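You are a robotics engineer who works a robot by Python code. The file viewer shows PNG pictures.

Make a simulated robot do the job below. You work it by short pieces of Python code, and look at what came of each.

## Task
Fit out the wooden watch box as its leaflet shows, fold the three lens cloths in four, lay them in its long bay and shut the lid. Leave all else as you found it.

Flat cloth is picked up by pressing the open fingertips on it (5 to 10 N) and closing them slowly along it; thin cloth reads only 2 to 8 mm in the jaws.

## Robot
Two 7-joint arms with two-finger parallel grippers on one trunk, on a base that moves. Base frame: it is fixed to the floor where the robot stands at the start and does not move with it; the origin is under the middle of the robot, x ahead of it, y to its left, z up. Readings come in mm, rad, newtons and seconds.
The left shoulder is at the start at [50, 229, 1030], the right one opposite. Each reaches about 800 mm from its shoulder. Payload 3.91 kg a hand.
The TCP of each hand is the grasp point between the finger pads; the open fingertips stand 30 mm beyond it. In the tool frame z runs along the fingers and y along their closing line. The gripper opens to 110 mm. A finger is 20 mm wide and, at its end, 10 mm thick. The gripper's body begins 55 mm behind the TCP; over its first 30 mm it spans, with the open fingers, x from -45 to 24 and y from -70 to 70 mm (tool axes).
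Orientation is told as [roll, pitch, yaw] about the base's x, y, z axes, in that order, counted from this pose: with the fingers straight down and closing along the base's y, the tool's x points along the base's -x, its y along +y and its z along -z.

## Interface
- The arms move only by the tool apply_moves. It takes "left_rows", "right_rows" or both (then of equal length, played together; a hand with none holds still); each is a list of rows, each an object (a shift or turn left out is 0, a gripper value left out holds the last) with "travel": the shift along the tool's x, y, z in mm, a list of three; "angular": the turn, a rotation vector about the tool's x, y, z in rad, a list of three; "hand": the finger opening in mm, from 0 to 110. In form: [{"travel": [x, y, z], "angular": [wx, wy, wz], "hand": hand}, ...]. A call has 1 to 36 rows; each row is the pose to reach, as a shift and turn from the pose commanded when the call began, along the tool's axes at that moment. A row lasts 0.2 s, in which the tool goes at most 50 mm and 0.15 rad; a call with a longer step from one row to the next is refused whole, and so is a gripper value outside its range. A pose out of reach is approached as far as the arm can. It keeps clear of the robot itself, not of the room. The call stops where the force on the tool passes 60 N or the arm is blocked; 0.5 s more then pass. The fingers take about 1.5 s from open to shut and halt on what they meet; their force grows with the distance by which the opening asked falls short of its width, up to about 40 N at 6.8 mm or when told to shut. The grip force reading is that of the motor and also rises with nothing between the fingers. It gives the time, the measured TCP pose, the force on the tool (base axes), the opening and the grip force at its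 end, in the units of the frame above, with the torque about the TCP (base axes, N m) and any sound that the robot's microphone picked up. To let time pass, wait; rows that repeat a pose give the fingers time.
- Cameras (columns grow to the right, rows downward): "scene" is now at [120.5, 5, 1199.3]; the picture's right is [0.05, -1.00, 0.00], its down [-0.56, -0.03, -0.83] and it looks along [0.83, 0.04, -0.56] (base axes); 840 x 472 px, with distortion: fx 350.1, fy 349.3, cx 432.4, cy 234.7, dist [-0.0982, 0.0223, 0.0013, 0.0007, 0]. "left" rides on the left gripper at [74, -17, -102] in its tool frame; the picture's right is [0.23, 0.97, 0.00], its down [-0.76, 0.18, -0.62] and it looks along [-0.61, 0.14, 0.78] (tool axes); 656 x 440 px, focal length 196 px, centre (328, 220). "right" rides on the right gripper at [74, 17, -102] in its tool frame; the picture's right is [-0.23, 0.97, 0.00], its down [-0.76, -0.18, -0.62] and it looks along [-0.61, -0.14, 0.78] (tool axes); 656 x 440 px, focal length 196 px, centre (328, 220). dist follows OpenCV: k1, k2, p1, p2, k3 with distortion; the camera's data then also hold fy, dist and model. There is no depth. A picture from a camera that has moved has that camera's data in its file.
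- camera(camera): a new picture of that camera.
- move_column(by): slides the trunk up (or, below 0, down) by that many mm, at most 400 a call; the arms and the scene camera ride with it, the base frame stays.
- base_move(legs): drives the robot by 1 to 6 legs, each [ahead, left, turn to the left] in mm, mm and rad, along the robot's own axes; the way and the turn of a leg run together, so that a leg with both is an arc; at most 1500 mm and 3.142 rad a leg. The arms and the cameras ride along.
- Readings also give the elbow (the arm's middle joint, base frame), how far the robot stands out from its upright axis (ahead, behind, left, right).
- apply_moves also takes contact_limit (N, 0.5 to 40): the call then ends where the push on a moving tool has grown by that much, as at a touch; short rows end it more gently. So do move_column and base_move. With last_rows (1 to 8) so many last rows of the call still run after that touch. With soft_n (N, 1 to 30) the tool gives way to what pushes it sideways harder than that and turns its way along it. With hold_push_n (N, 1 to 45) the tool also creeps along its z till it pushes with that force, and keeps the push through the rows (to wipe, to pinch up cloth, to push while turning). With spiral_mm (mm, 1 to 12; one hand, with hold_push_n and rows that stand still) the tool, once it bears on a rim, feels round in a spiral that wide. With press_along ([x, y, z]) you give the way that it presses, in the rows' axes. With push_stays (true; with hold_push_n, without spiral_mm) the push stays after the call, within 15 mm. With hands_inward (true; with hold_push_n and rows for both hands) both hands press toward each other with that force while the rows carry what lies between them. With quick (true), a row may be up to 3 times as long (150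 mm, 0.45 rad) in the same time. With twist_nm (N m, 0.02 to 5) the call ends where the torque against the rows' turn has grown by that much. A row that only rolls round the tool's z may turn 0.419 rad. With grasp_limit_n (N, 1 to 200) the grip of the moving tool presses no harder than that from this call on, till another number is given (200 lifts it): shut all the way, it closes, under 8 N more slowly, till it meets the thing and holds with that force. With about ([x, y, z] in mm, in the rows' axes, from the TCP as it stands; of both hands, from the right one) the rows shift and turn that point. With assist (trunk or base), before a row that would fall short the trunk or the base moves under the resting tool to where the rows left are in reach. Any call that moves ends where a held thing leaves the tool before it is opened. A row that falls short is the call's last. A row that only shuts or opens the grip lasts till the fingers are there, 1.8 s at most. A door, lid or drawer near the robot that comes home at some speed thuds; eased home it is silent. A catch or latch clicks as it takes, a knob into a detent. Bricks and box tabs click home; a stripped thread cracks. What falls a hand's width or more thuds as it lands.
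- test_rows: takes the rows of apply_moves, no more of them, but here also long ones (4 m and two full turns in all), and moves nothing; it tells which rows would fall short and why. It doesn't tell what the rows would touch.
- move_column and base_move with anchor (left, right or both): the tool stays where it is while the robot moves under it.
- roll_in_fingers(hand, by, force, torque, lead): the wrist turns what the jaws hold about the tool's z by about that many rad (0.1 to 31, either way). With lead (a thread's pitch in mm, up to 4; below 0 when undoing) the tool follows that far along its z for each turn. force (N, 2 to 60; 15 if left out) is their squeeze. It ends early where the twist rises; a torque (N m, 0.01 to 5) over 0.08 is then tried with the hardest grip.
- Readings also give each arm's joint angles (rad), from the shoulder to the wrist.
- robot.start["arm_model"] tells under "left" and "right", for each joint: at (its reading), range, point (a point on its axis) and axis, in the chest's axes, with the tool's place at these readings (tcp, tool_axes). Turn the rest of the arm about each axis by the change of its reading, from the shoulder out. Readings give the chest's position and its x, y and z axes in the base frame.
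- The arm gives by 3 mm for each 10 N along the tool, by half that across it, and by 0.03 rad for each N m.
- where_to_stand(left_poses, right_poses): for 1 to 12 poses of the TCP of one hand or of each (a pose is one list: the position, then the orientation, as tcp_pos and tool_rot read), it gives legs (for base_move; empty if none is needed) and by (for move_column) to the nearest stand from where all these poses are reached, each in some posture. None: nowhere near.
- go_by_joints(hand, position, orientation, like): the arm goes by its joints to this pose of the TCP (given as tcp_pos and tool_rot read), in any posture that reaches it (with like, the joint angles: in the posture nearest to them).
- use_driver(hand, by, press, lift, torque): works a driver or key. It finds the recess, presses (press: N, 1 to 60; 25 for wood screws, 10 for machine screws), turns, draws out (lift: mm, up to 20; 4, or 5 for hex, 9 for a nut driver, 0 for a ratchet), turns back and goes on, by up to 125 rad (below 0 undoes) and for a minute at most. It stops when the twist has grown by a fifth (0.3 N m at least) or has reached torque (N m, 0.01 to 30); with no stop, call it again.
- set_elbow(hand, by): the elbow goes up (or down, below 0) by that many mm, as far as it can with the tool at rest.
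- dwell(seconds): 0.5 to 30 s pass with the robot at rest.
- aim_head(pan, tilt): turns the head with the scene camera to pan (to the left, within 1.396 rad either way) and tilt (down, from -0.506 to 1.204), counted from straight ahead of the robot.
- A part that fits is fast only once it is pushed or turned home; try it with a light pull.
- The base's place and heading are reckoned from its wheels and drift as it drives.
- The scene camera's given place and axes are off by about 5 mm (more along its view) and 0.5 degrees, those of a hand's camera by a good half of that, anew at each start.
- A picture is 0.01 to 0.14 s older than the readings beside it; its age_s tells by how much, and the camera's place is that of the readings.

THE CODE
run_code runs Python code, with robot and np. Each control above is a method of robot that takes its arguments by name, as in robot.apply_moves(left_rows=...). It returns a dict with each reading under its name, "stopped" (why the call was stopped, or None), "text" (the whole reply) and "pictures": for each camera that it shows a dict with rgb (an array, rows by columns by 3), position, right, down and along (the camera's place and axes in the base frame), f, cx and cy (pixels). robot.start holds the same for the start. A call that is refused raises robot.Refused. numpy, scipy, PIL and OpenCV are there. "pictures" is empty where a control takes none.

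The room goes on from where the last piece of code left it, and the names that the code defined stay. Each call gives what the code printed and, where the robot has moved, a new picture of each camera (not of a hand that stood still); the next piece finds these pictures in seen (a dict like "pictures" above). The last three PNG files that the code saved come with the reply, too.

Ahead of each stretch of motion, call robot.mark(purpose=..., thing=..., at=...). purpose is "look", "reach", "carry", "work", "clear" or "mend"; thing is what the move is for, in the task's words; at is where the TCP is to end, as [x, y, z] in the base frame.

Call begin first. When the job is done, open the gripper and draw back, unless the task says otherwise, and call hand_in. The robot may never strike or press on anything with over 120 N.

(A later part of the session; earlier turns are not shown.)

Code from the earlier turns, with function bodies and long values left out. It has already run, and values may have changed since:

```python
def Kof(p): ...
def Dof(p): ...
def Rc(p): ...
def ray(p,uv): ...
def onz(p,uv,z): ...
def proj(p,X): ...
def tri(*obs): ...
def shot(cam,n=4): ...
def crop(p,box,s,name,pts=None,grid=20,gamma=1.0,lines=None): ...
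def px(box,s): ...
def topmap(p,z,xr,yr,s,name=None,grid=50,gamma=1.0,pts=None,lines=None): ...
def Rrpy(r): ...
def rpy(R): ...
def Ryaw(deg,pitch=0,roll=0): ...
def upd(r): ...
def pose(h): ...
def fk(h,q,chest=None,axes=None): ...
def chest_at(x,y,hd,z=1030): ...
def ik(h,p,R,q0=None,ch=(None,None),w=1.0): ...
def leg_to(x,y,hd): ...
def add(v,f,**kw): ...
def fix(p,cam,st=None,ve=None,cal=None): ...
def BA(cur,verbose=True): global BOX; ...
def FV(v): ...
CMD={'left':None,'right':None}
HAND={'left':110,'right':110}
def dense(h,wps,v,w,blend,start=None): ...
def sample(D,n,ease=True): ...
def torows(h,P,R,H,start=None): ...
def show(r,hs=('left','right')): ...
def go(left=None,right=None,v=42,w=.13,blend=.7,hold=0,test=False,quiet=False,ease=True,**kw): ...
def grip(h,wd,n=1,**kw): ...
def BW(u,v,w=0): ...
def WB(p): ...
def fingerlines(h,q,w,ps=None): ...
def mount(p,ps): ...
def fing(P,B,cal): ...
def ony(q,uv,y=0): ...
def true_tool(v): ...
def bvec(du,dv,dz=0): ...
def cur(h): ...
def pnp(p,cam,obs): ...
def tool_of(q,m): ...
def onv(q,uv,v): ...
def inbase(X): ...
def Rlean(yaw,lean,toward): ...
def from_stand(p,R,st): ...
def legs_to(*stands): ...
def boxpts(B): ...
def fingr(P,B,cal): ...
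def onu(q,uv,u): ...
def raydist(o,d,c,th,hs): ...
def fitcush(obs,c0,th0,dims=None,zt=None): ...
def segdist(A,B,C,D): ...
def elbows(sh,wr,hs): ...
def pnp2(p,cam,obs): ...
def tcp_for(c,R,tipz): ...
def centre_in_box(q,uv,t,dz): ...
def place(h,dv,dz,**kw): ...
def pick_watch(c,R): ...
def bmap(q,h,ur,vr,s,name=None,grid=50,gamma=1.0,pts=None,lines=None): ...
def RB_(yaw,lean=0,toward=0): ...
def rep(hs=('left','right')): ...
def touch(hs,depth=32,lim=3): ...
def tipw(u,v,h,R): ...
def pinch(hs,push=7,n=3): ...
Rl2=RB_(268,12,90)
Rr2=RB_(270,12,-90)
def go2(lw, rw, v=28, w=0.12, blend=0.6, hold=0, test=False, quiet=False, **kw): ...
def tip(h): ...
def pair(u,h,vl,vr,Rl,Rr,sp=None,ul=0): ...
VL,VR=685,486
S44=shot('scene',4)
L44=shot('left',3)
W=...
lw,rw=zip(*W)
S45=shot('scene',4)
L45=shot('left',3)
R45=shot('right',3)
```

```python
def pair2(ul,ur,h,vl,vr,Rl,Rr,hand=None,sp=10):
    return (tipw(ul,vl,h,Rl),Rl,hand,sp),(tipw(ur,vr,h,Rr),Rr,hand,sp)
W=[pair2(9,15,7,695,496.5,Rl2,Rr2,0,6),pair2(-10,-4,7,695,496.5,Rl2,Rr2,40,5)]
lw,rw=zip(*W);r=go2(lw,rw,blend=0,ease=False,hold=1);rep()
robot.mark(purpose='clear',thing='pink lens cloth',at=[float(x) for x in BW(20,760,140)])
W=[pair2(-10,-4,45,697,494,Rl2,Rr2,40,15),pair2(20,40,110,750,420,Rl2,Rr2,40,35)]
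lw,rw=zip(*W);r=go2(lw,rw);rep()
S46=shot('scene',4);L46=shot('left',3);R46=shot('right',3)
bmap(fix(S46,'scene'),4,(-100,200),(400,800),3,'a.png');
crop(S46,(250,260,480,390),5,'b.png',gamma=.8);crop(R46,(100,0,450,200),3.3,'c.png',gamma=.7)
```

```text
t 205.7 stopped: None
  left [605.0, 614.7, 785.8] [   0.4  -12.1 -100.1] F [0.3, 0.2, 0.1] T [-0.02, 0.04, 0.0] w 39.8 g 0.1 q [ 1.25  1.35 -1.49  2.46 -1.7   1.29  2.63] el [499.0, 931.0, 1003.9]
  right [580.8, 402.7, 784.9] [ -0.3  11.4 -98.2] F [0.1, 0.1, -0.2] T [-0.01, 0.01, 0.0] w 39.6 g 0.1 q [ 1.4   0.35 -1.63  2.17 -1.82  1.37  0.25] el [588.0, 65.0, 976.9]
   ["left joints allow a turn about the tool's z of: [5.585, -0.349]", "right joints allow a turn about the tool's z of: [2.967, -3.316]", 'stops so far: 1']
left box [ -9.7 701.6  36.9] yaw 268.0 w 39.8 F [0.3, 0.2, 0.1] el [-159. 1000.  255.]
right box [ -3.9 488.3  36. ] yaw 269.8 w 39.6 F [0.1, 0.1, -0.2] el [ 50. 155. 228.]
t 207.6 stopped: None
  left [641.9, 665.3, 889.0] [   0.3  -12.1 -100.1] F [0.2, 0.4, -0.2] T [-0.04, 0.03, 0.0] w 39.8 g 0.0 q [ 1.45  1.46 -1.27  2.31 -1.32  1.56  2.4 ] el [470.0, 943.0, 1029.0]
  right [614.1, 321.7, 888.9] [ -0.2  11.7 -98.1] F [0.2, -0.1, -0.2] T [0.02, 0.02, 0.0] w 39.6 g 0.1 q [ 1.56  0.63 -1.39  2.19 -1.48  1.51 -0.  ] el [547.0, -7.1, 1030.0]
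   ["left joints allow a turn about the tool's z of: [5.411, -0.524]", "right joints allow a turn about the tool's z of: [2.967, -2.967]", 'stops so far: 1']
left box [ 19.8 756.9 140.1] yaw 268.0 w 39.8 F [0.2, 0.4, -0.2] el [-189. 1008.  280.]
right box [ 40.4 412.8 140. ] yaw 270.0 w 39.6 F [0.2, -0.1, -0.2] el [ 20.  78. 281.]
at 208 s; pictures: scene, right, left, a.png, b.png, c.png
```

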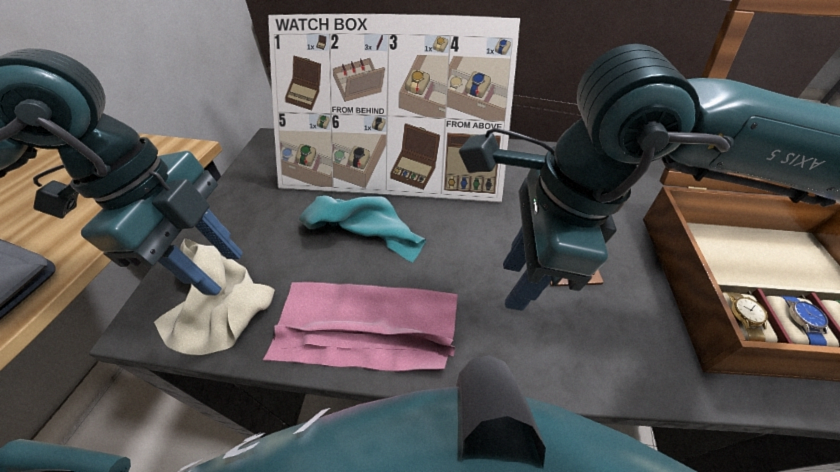

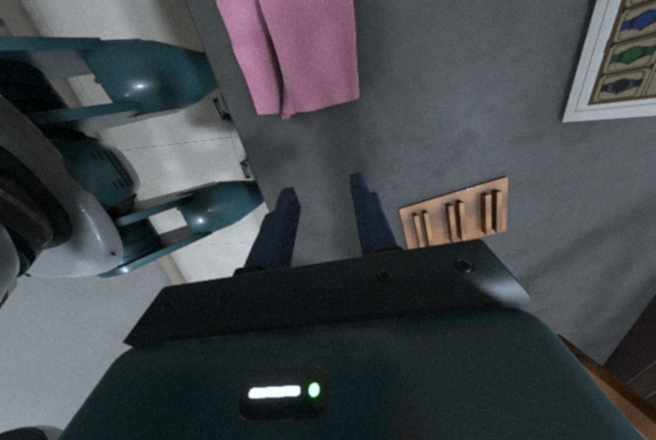

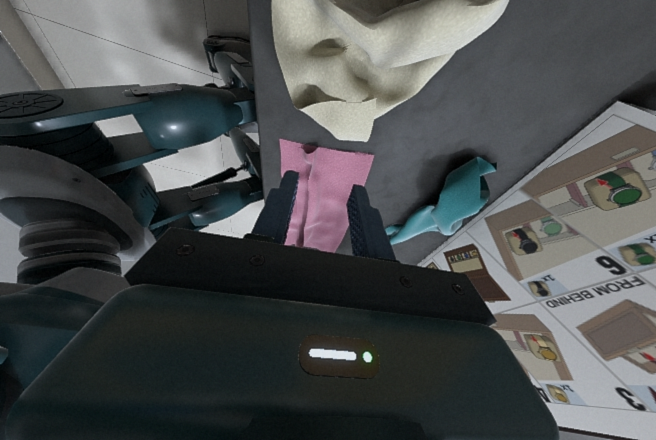

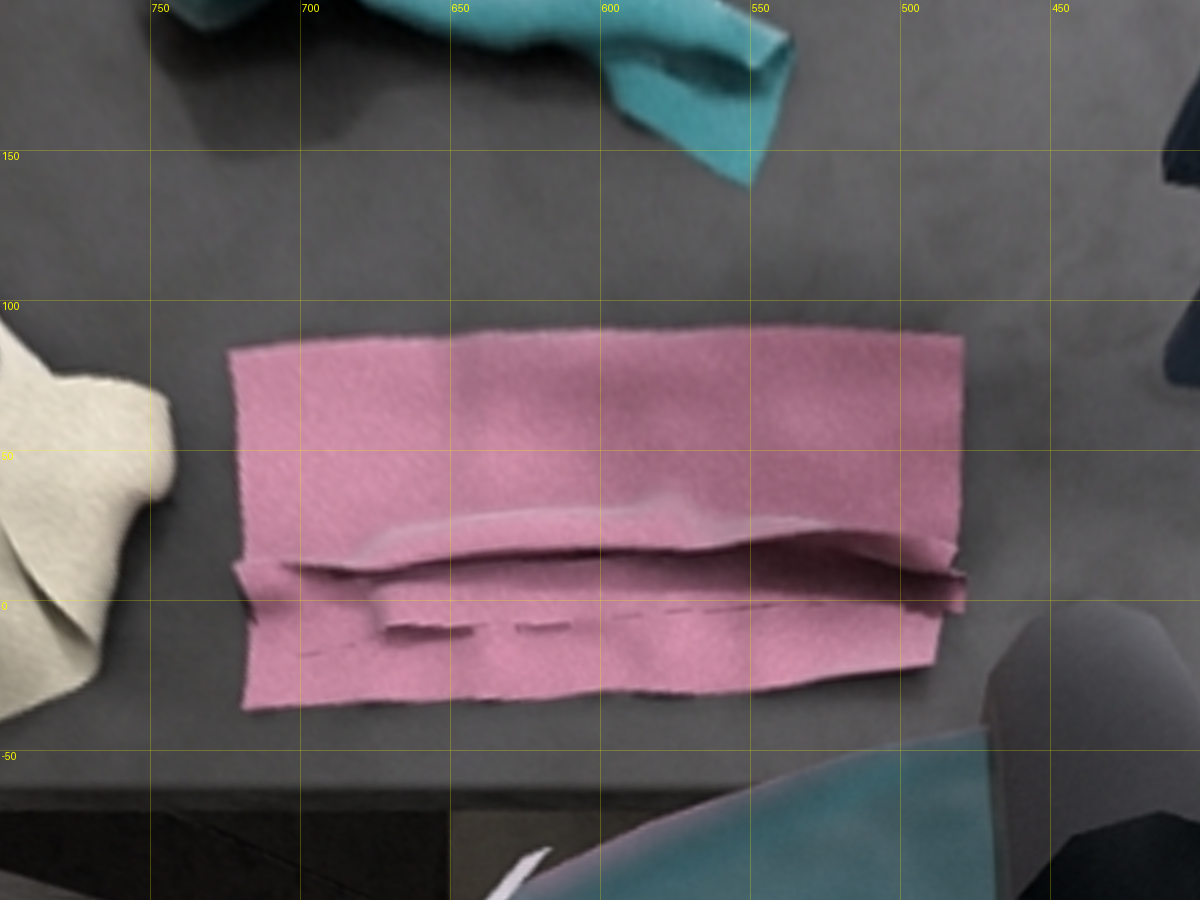

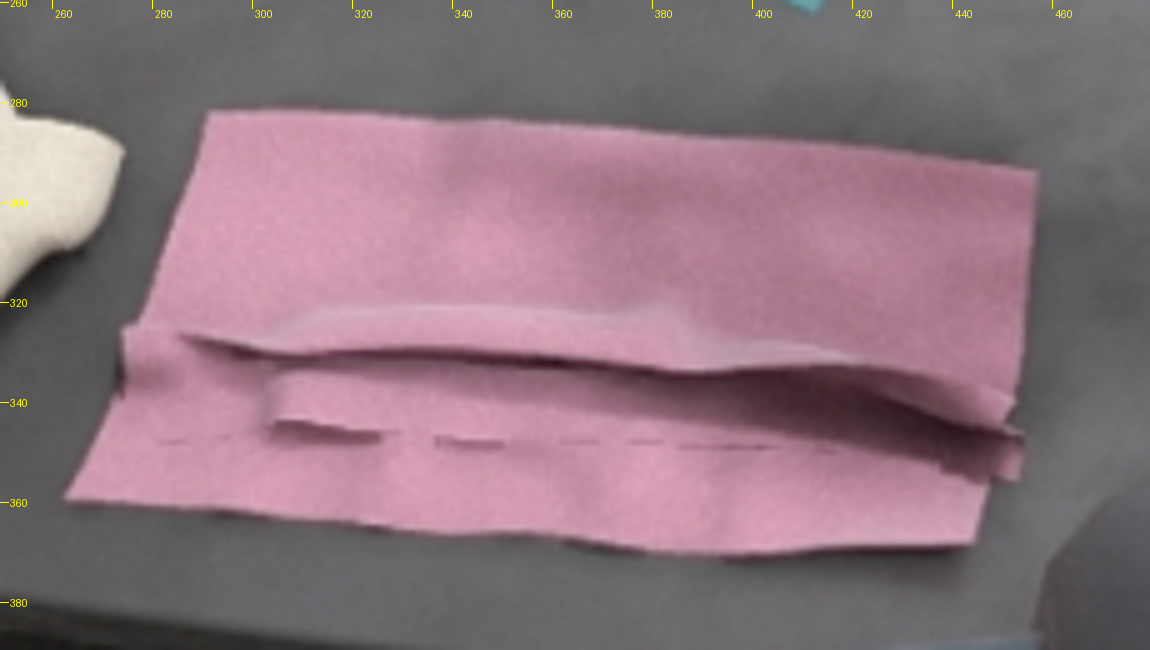

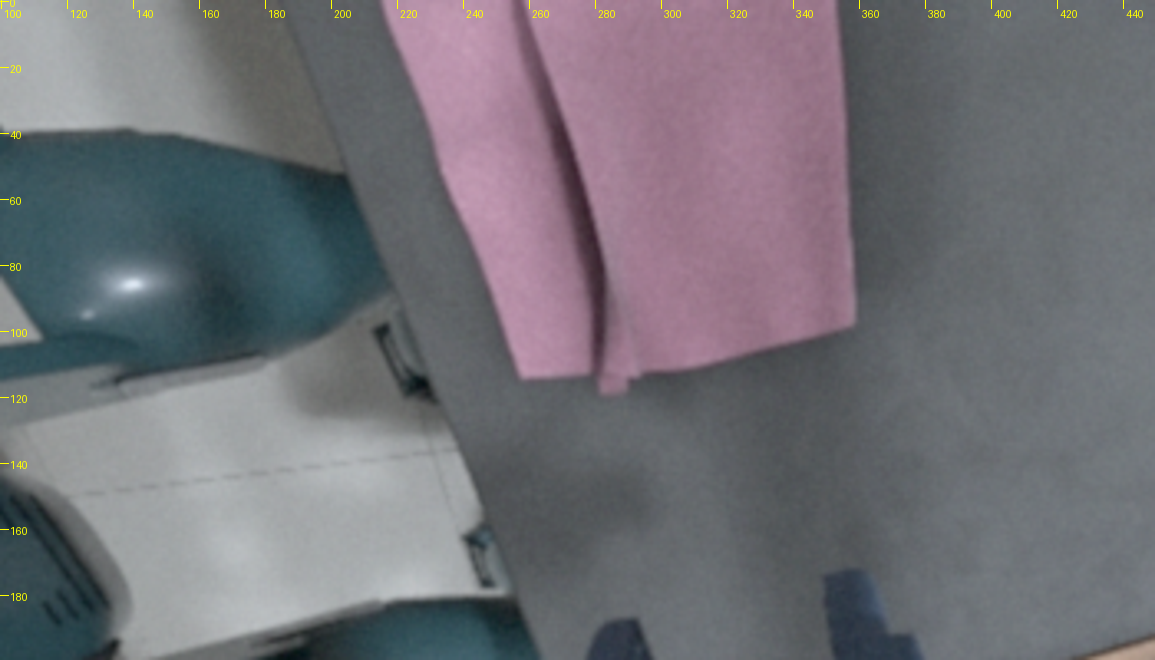

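```python
robot.mark(purpose='work',thing='pink lens cloth, smooth the first fold',at=[float(x) for x in BW(13,665,33)])
Rl3=RB_(270,10,90);Rr3=RB_(270,10,-90)
W=[pair2(12,21,45,668,522,Rl3,Rr3,26,30),pair2(12,21,16,668,522,Rl3,Rr3,26,12)]
lw,rw=zip(*W);r=go2(lw,rw,quiet=True)
r=touch(['left','right'],16,2.5)
L47=shot('left',3);R47=shot('right',3)
crop(L47,(240,110,420,250),6,'b.png',gamma=.8);crop(R47,(230,110,410,250),6,'c.png',gamma=.7)
```

```text
touch: stopped in row 4 (right hand): the force on the tool changed by as much as was asked; the commanded pose now lies on the row's line, as far along as the tool got
left box [ 11.9 673.4  33.8] yaw 270.0 w 26.2 F [0.2, 0.0, 0.2] el [-109.  981.  246.]
right box [ 20.8 515.6  34.5] yaw 270.0 w 26.0 F [0.0, 0.0, 0.8] el [ 59. 185. 233.]
at 211 s; pictures: scene, right, left, b.png, c.png
```

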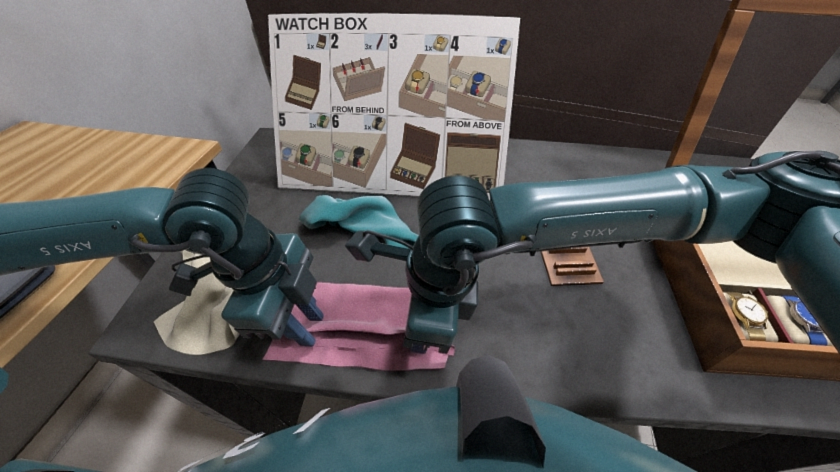

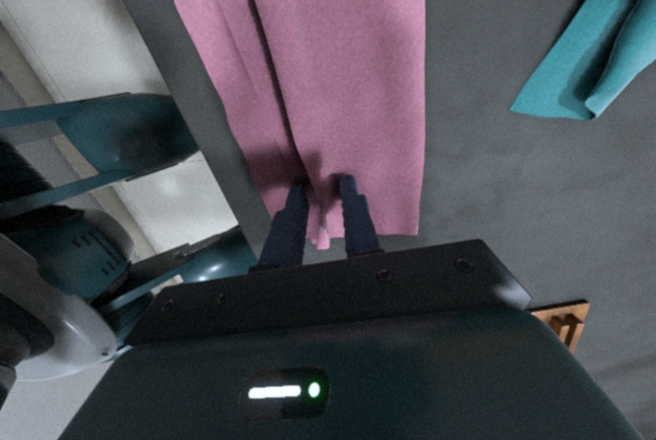

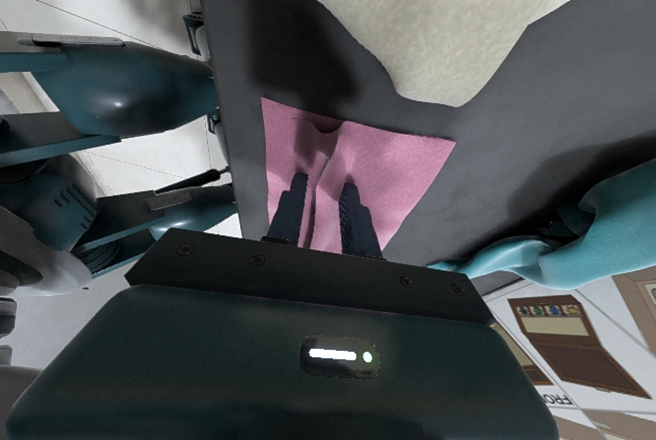

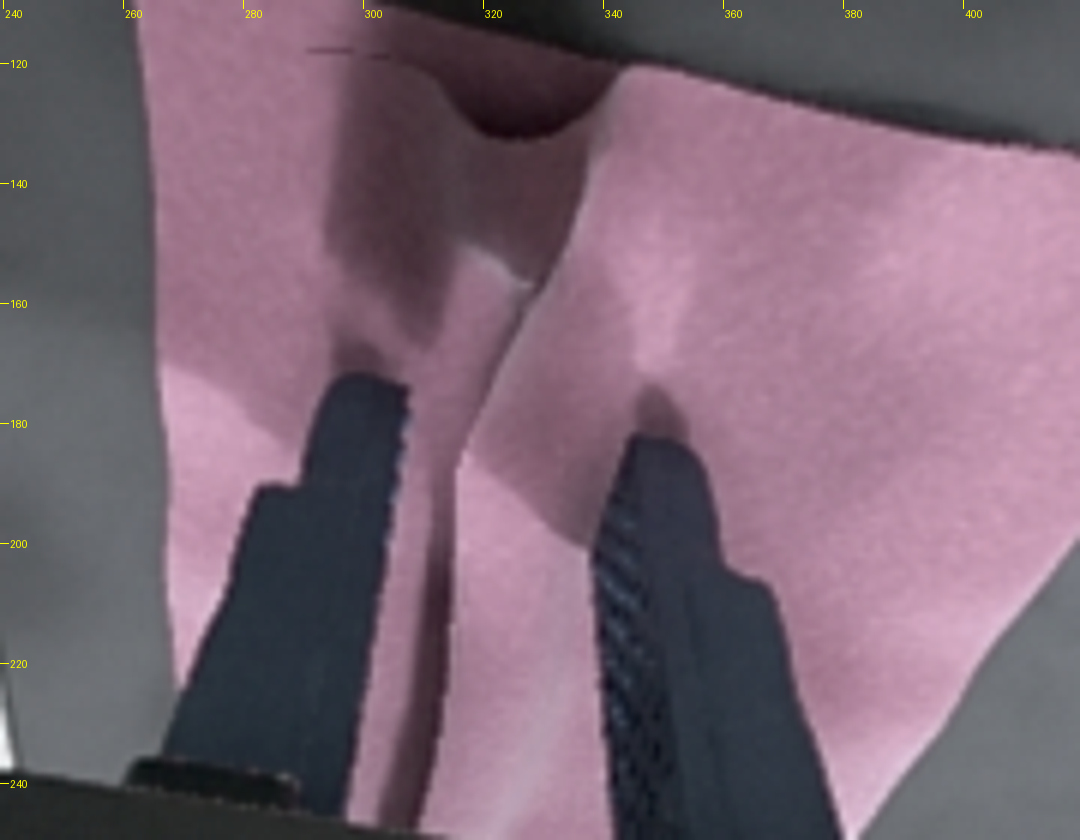

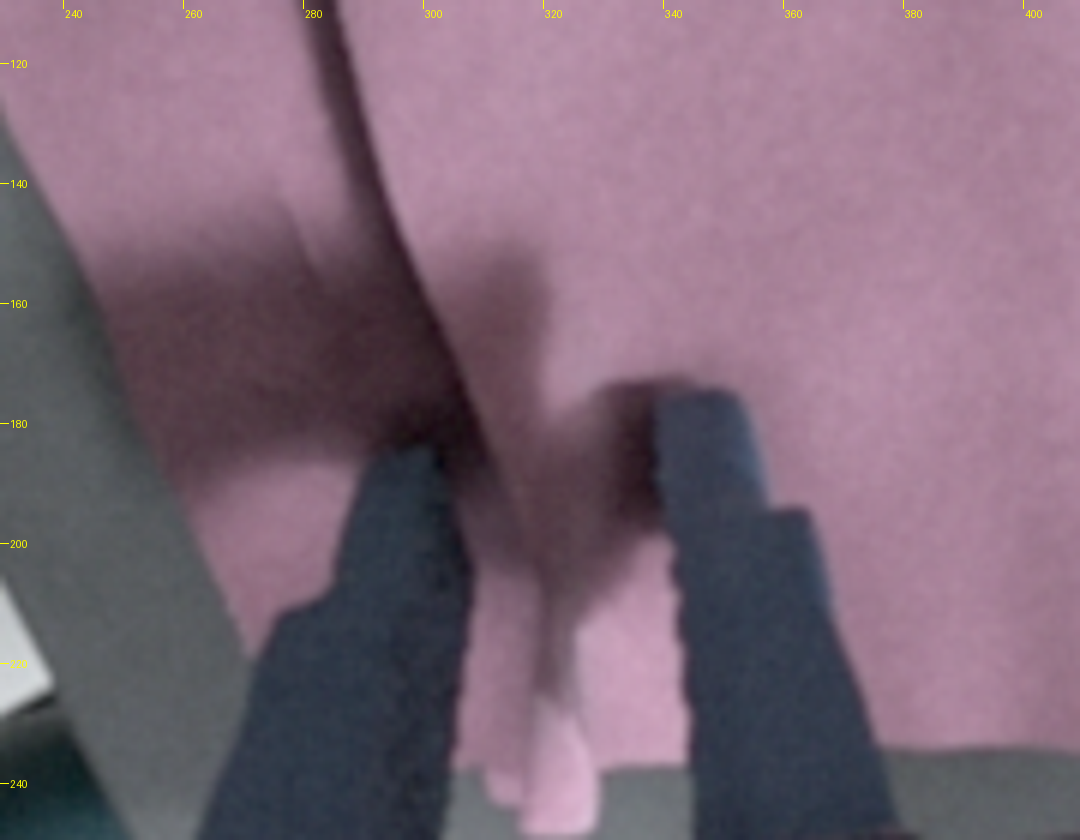

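```python
rep()
print(CMD, HAND)
```

```text
left box [ 11.9 673.4  33.8] yaw 270.0 w 26.2 F [0.2, 0.0, 0.2] el [-109.  981.  246.]
right box [ 20.8 515.6  34.5] yaw 270.0 w 26.0 F [0.0, 0.0, 0.8] el [ 59. 185. 233.]
{'left': None, 'right': None} {'left': np.float64(26.0), 'right': np.float64(26.0)}
at 211 s; pictures: none, as the robot has not moved
```

```python
from PIL import Image
ps=shot('scene');pl=shot('left');pr=shot('right')
Image.fromarray(ps['rgb'].astype(np.uint8)).resize((1680,944),Image.LANCZOS).save('s.png')
Image.fromarray(pl['rgb'].astype(np.uint8)).resize((1312,880),Image.LANCZOS).save('l.png')
Image.fromarray(pr['rgb'].astype(np.uint8)).resize((1312,880),Image.LANCZOS).save('r.png')
```

```text
at 211 s; pictures: s.png, l.png, r.png
```

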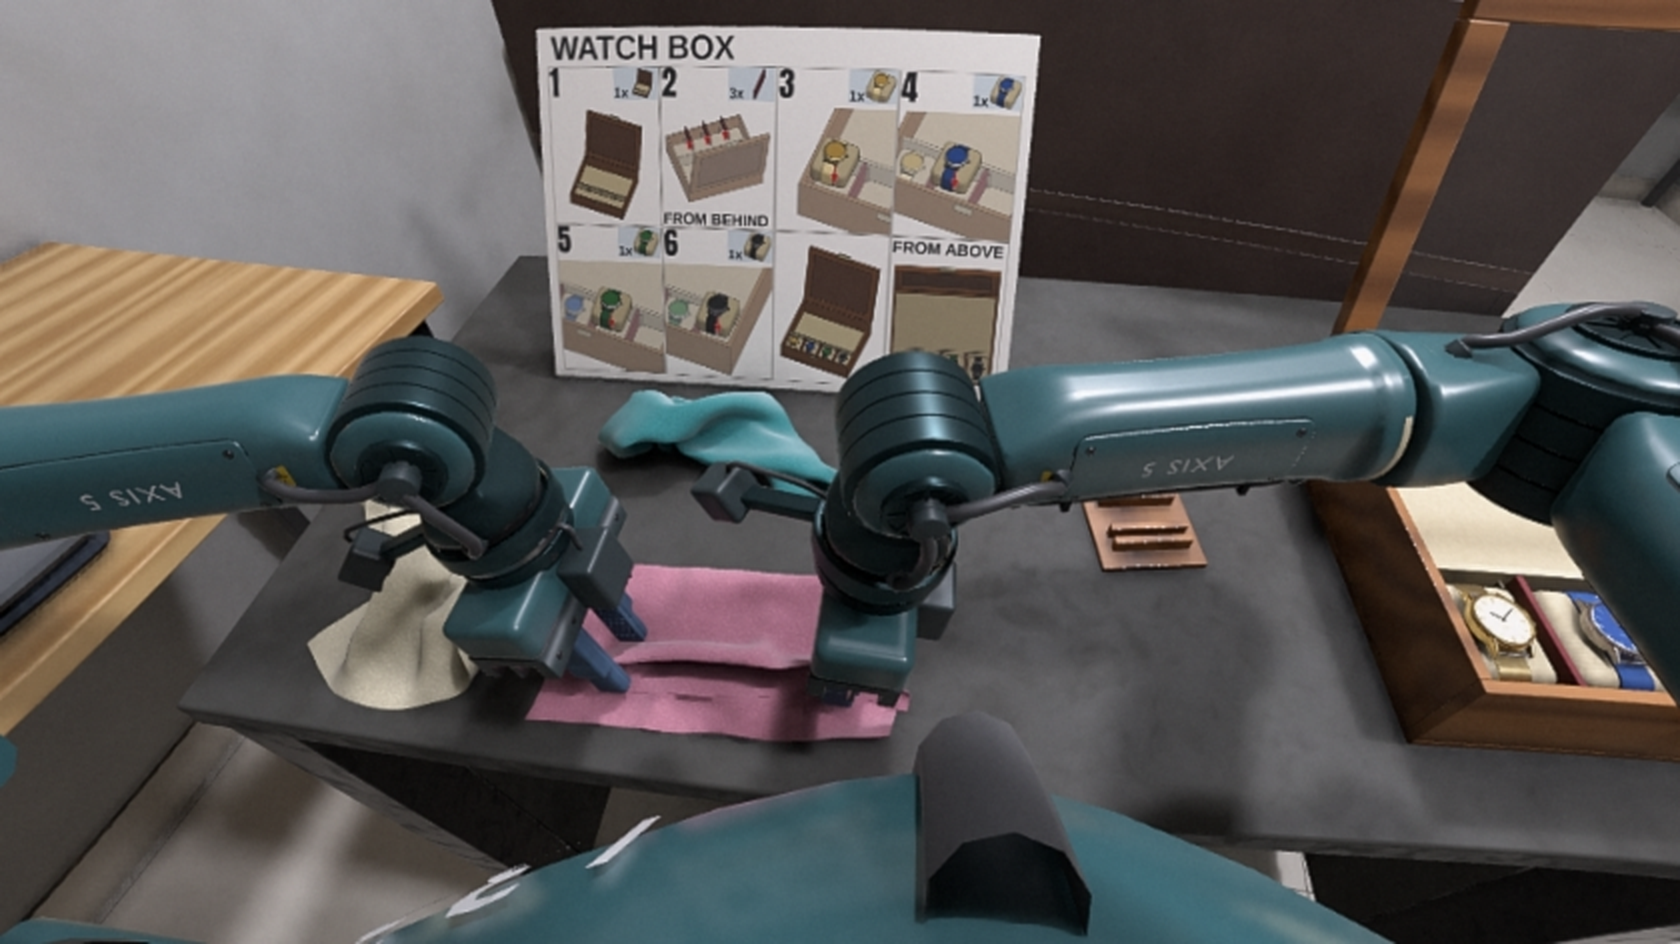

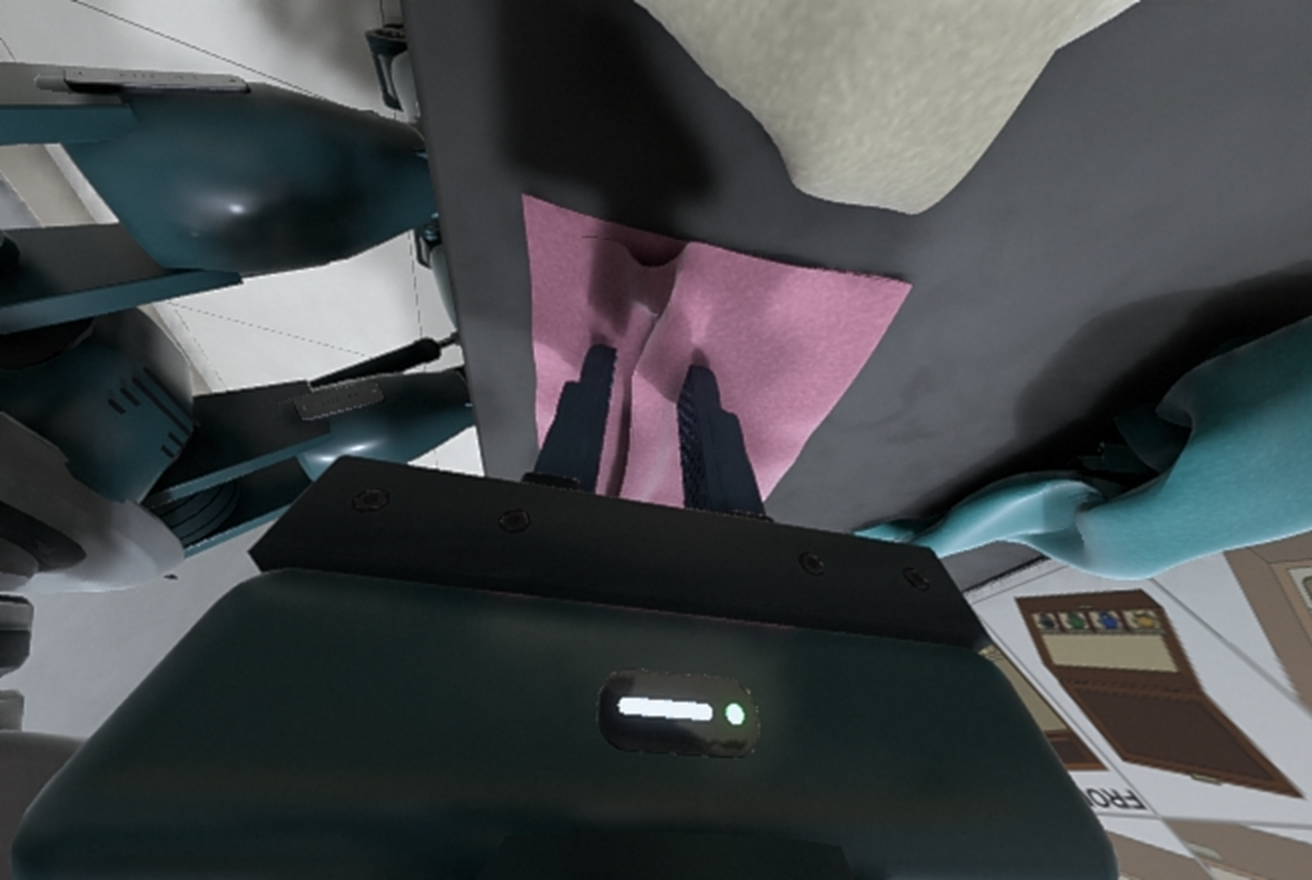

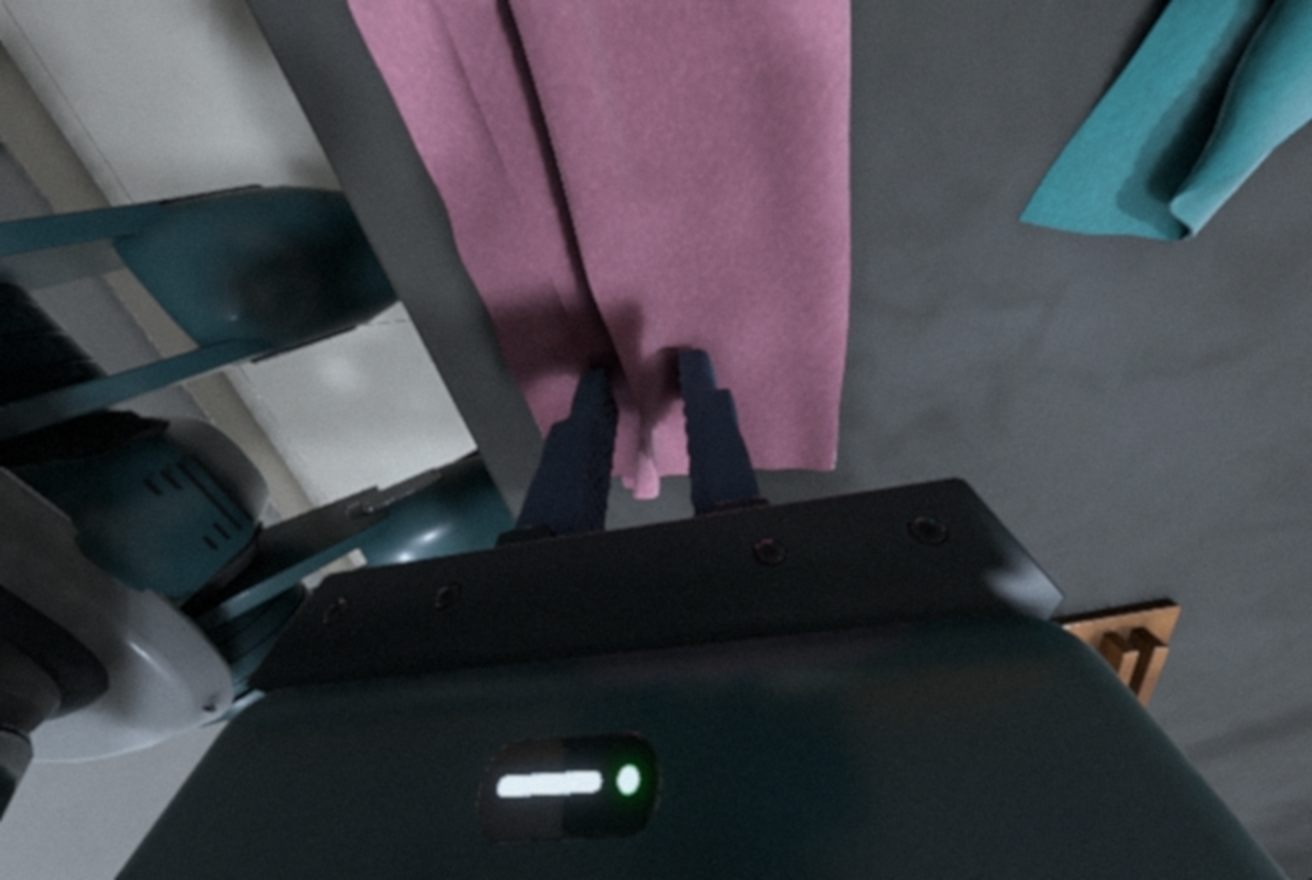

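```python
robot.mark(purpose='work',thing='pink lens cloth',at=[float(x) for x in pose('right')[0]+bvec(-11,0)])
rows={}
for h in('left','right'):
    p,R=pose(h);d=R.T@bvec(-11,0)
    rr=[dict(hand=26.)]*3
    for i in range(1,7):
        rr.append(dict(travel=[float(x) for x in d*i/6],hand=float(26+22*i/6)))
    rr.append(rr[-1]);rows[h+'_rows']=rr
r=upd(robot.apply_moves(**rows,hold_push_n=3.5));HAND['left']=HAND['right']=48.;CMD['left']=CMD['right']=None
show(r);rep()
ps=shot('scene');crop(ps,(220,250,480,400),6,'s.png')
```

```text
t 213.4 stopped: None
  left [611.5, 584.6, 782.0] [  0.1 -10.1 -98.1] F [1.0, -0.2, 3.4] T [0.01, 0.09, 0.0] w 48.2 g 0.1 q [ 1.3   1.2  -1.54  2.43 -1.74  1.34  2.8 ] el [541.0, 907.8, 994.0]
  right [597.8, 427.5, 783.2] [  0.    9.5 -98.1] F [0.6, 0.0, 3.5] T [-0.04, 0.02, -0.01] w 47.5 g 0.1 q [ 1.42  0.25 -1.64  2.04 -1.78  1.38  0.24] el [602.0, 96.1, 982.1]
   ["left joints allow a turn about the tool's z of: [5.76, -0.175]", "right joints allow a turn about the tool's z of: [2.967, -3.142]", 'stops so far: 1']
left box [  1.  672.8  33.1] yaw 270.0 w 48.2 F [1.0, -0.2, 3.4] el [-114.  983.  245.]
right box [  9.4 515.3  34.3] yaw 270.0 w 47.5 F [0.6, 0.0, 3.5] el [ 60. 188. 233.]
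at 213 s; pictures: scene, right, left, s.png
```

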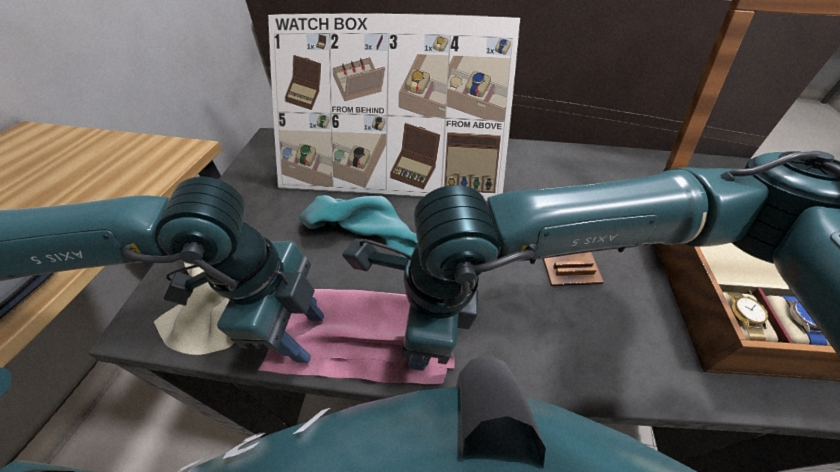

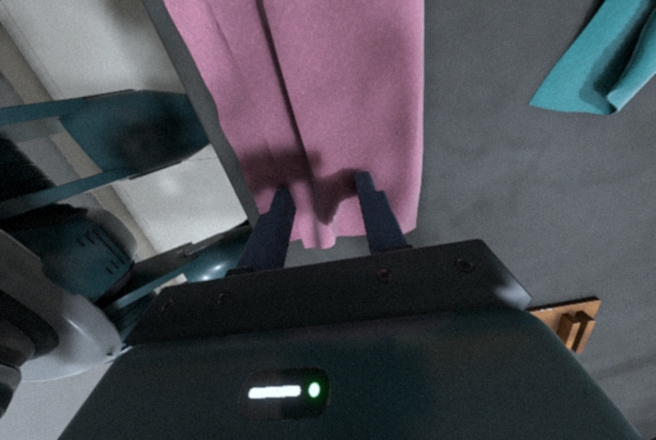

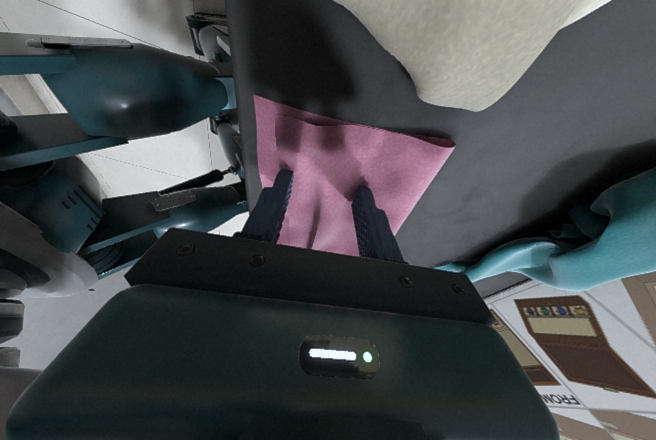

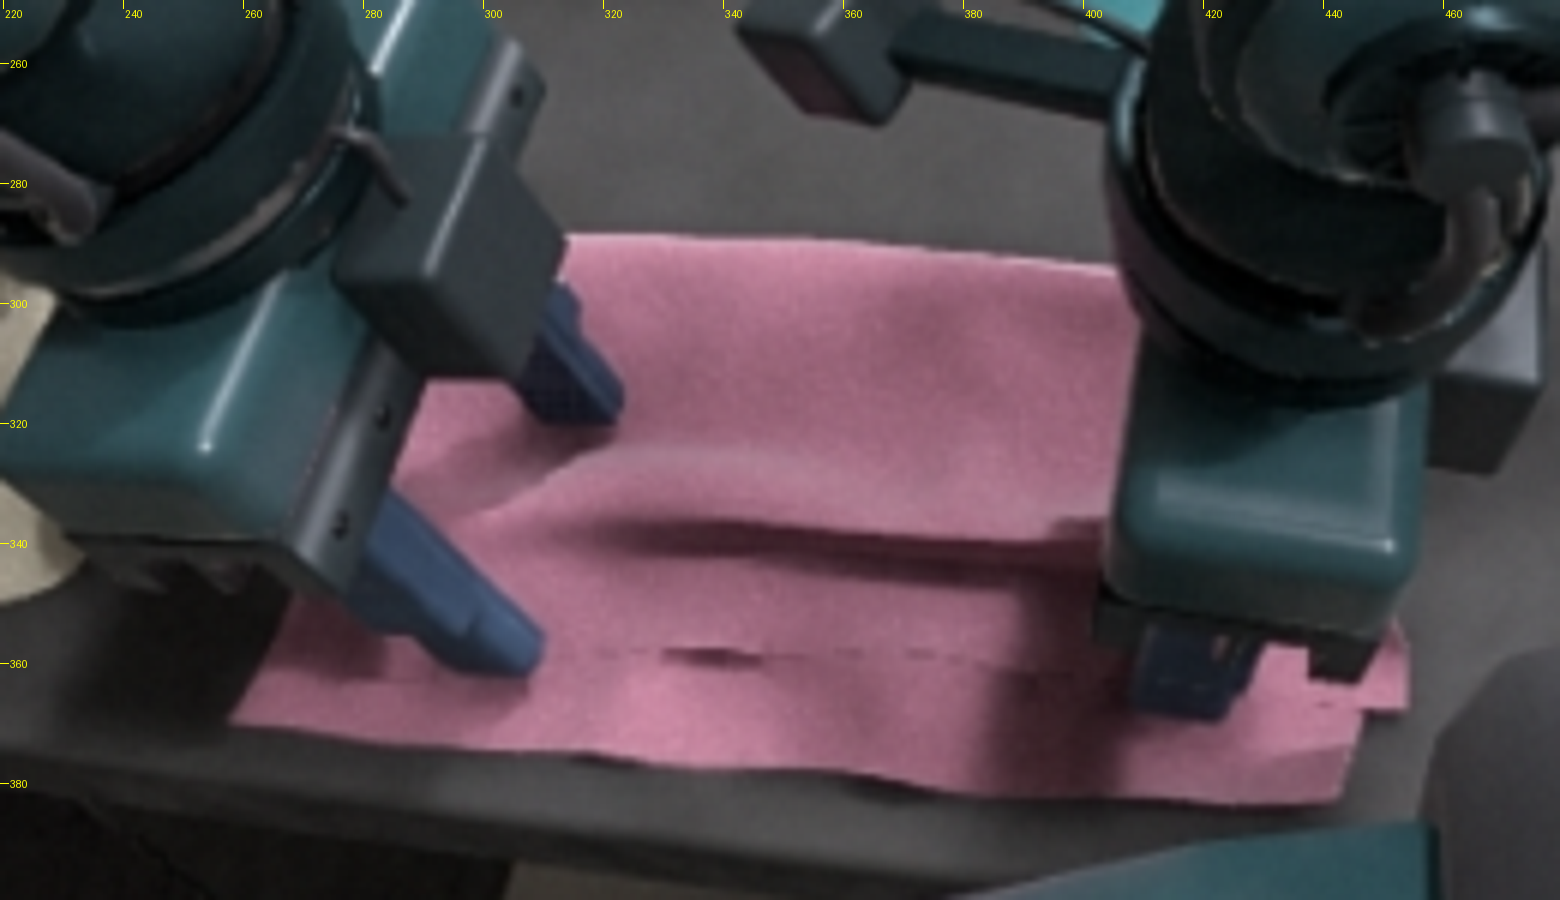

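```python
pl=shot('left');pr=shot('right');ps=shot('scene')
crop(pl,(230,70,480,260),6,'l.png',gamma=.7);crop(pr,(150,0,440,270),5,'r.png',gamma=.7)
qs=fix(ps,'scene');bmap(qs,2,(-80,320),(420,960),2.6,'m.png',gamma=.8)
```

```text
at 213 s; pictures: l.png, r.png, m.png
```

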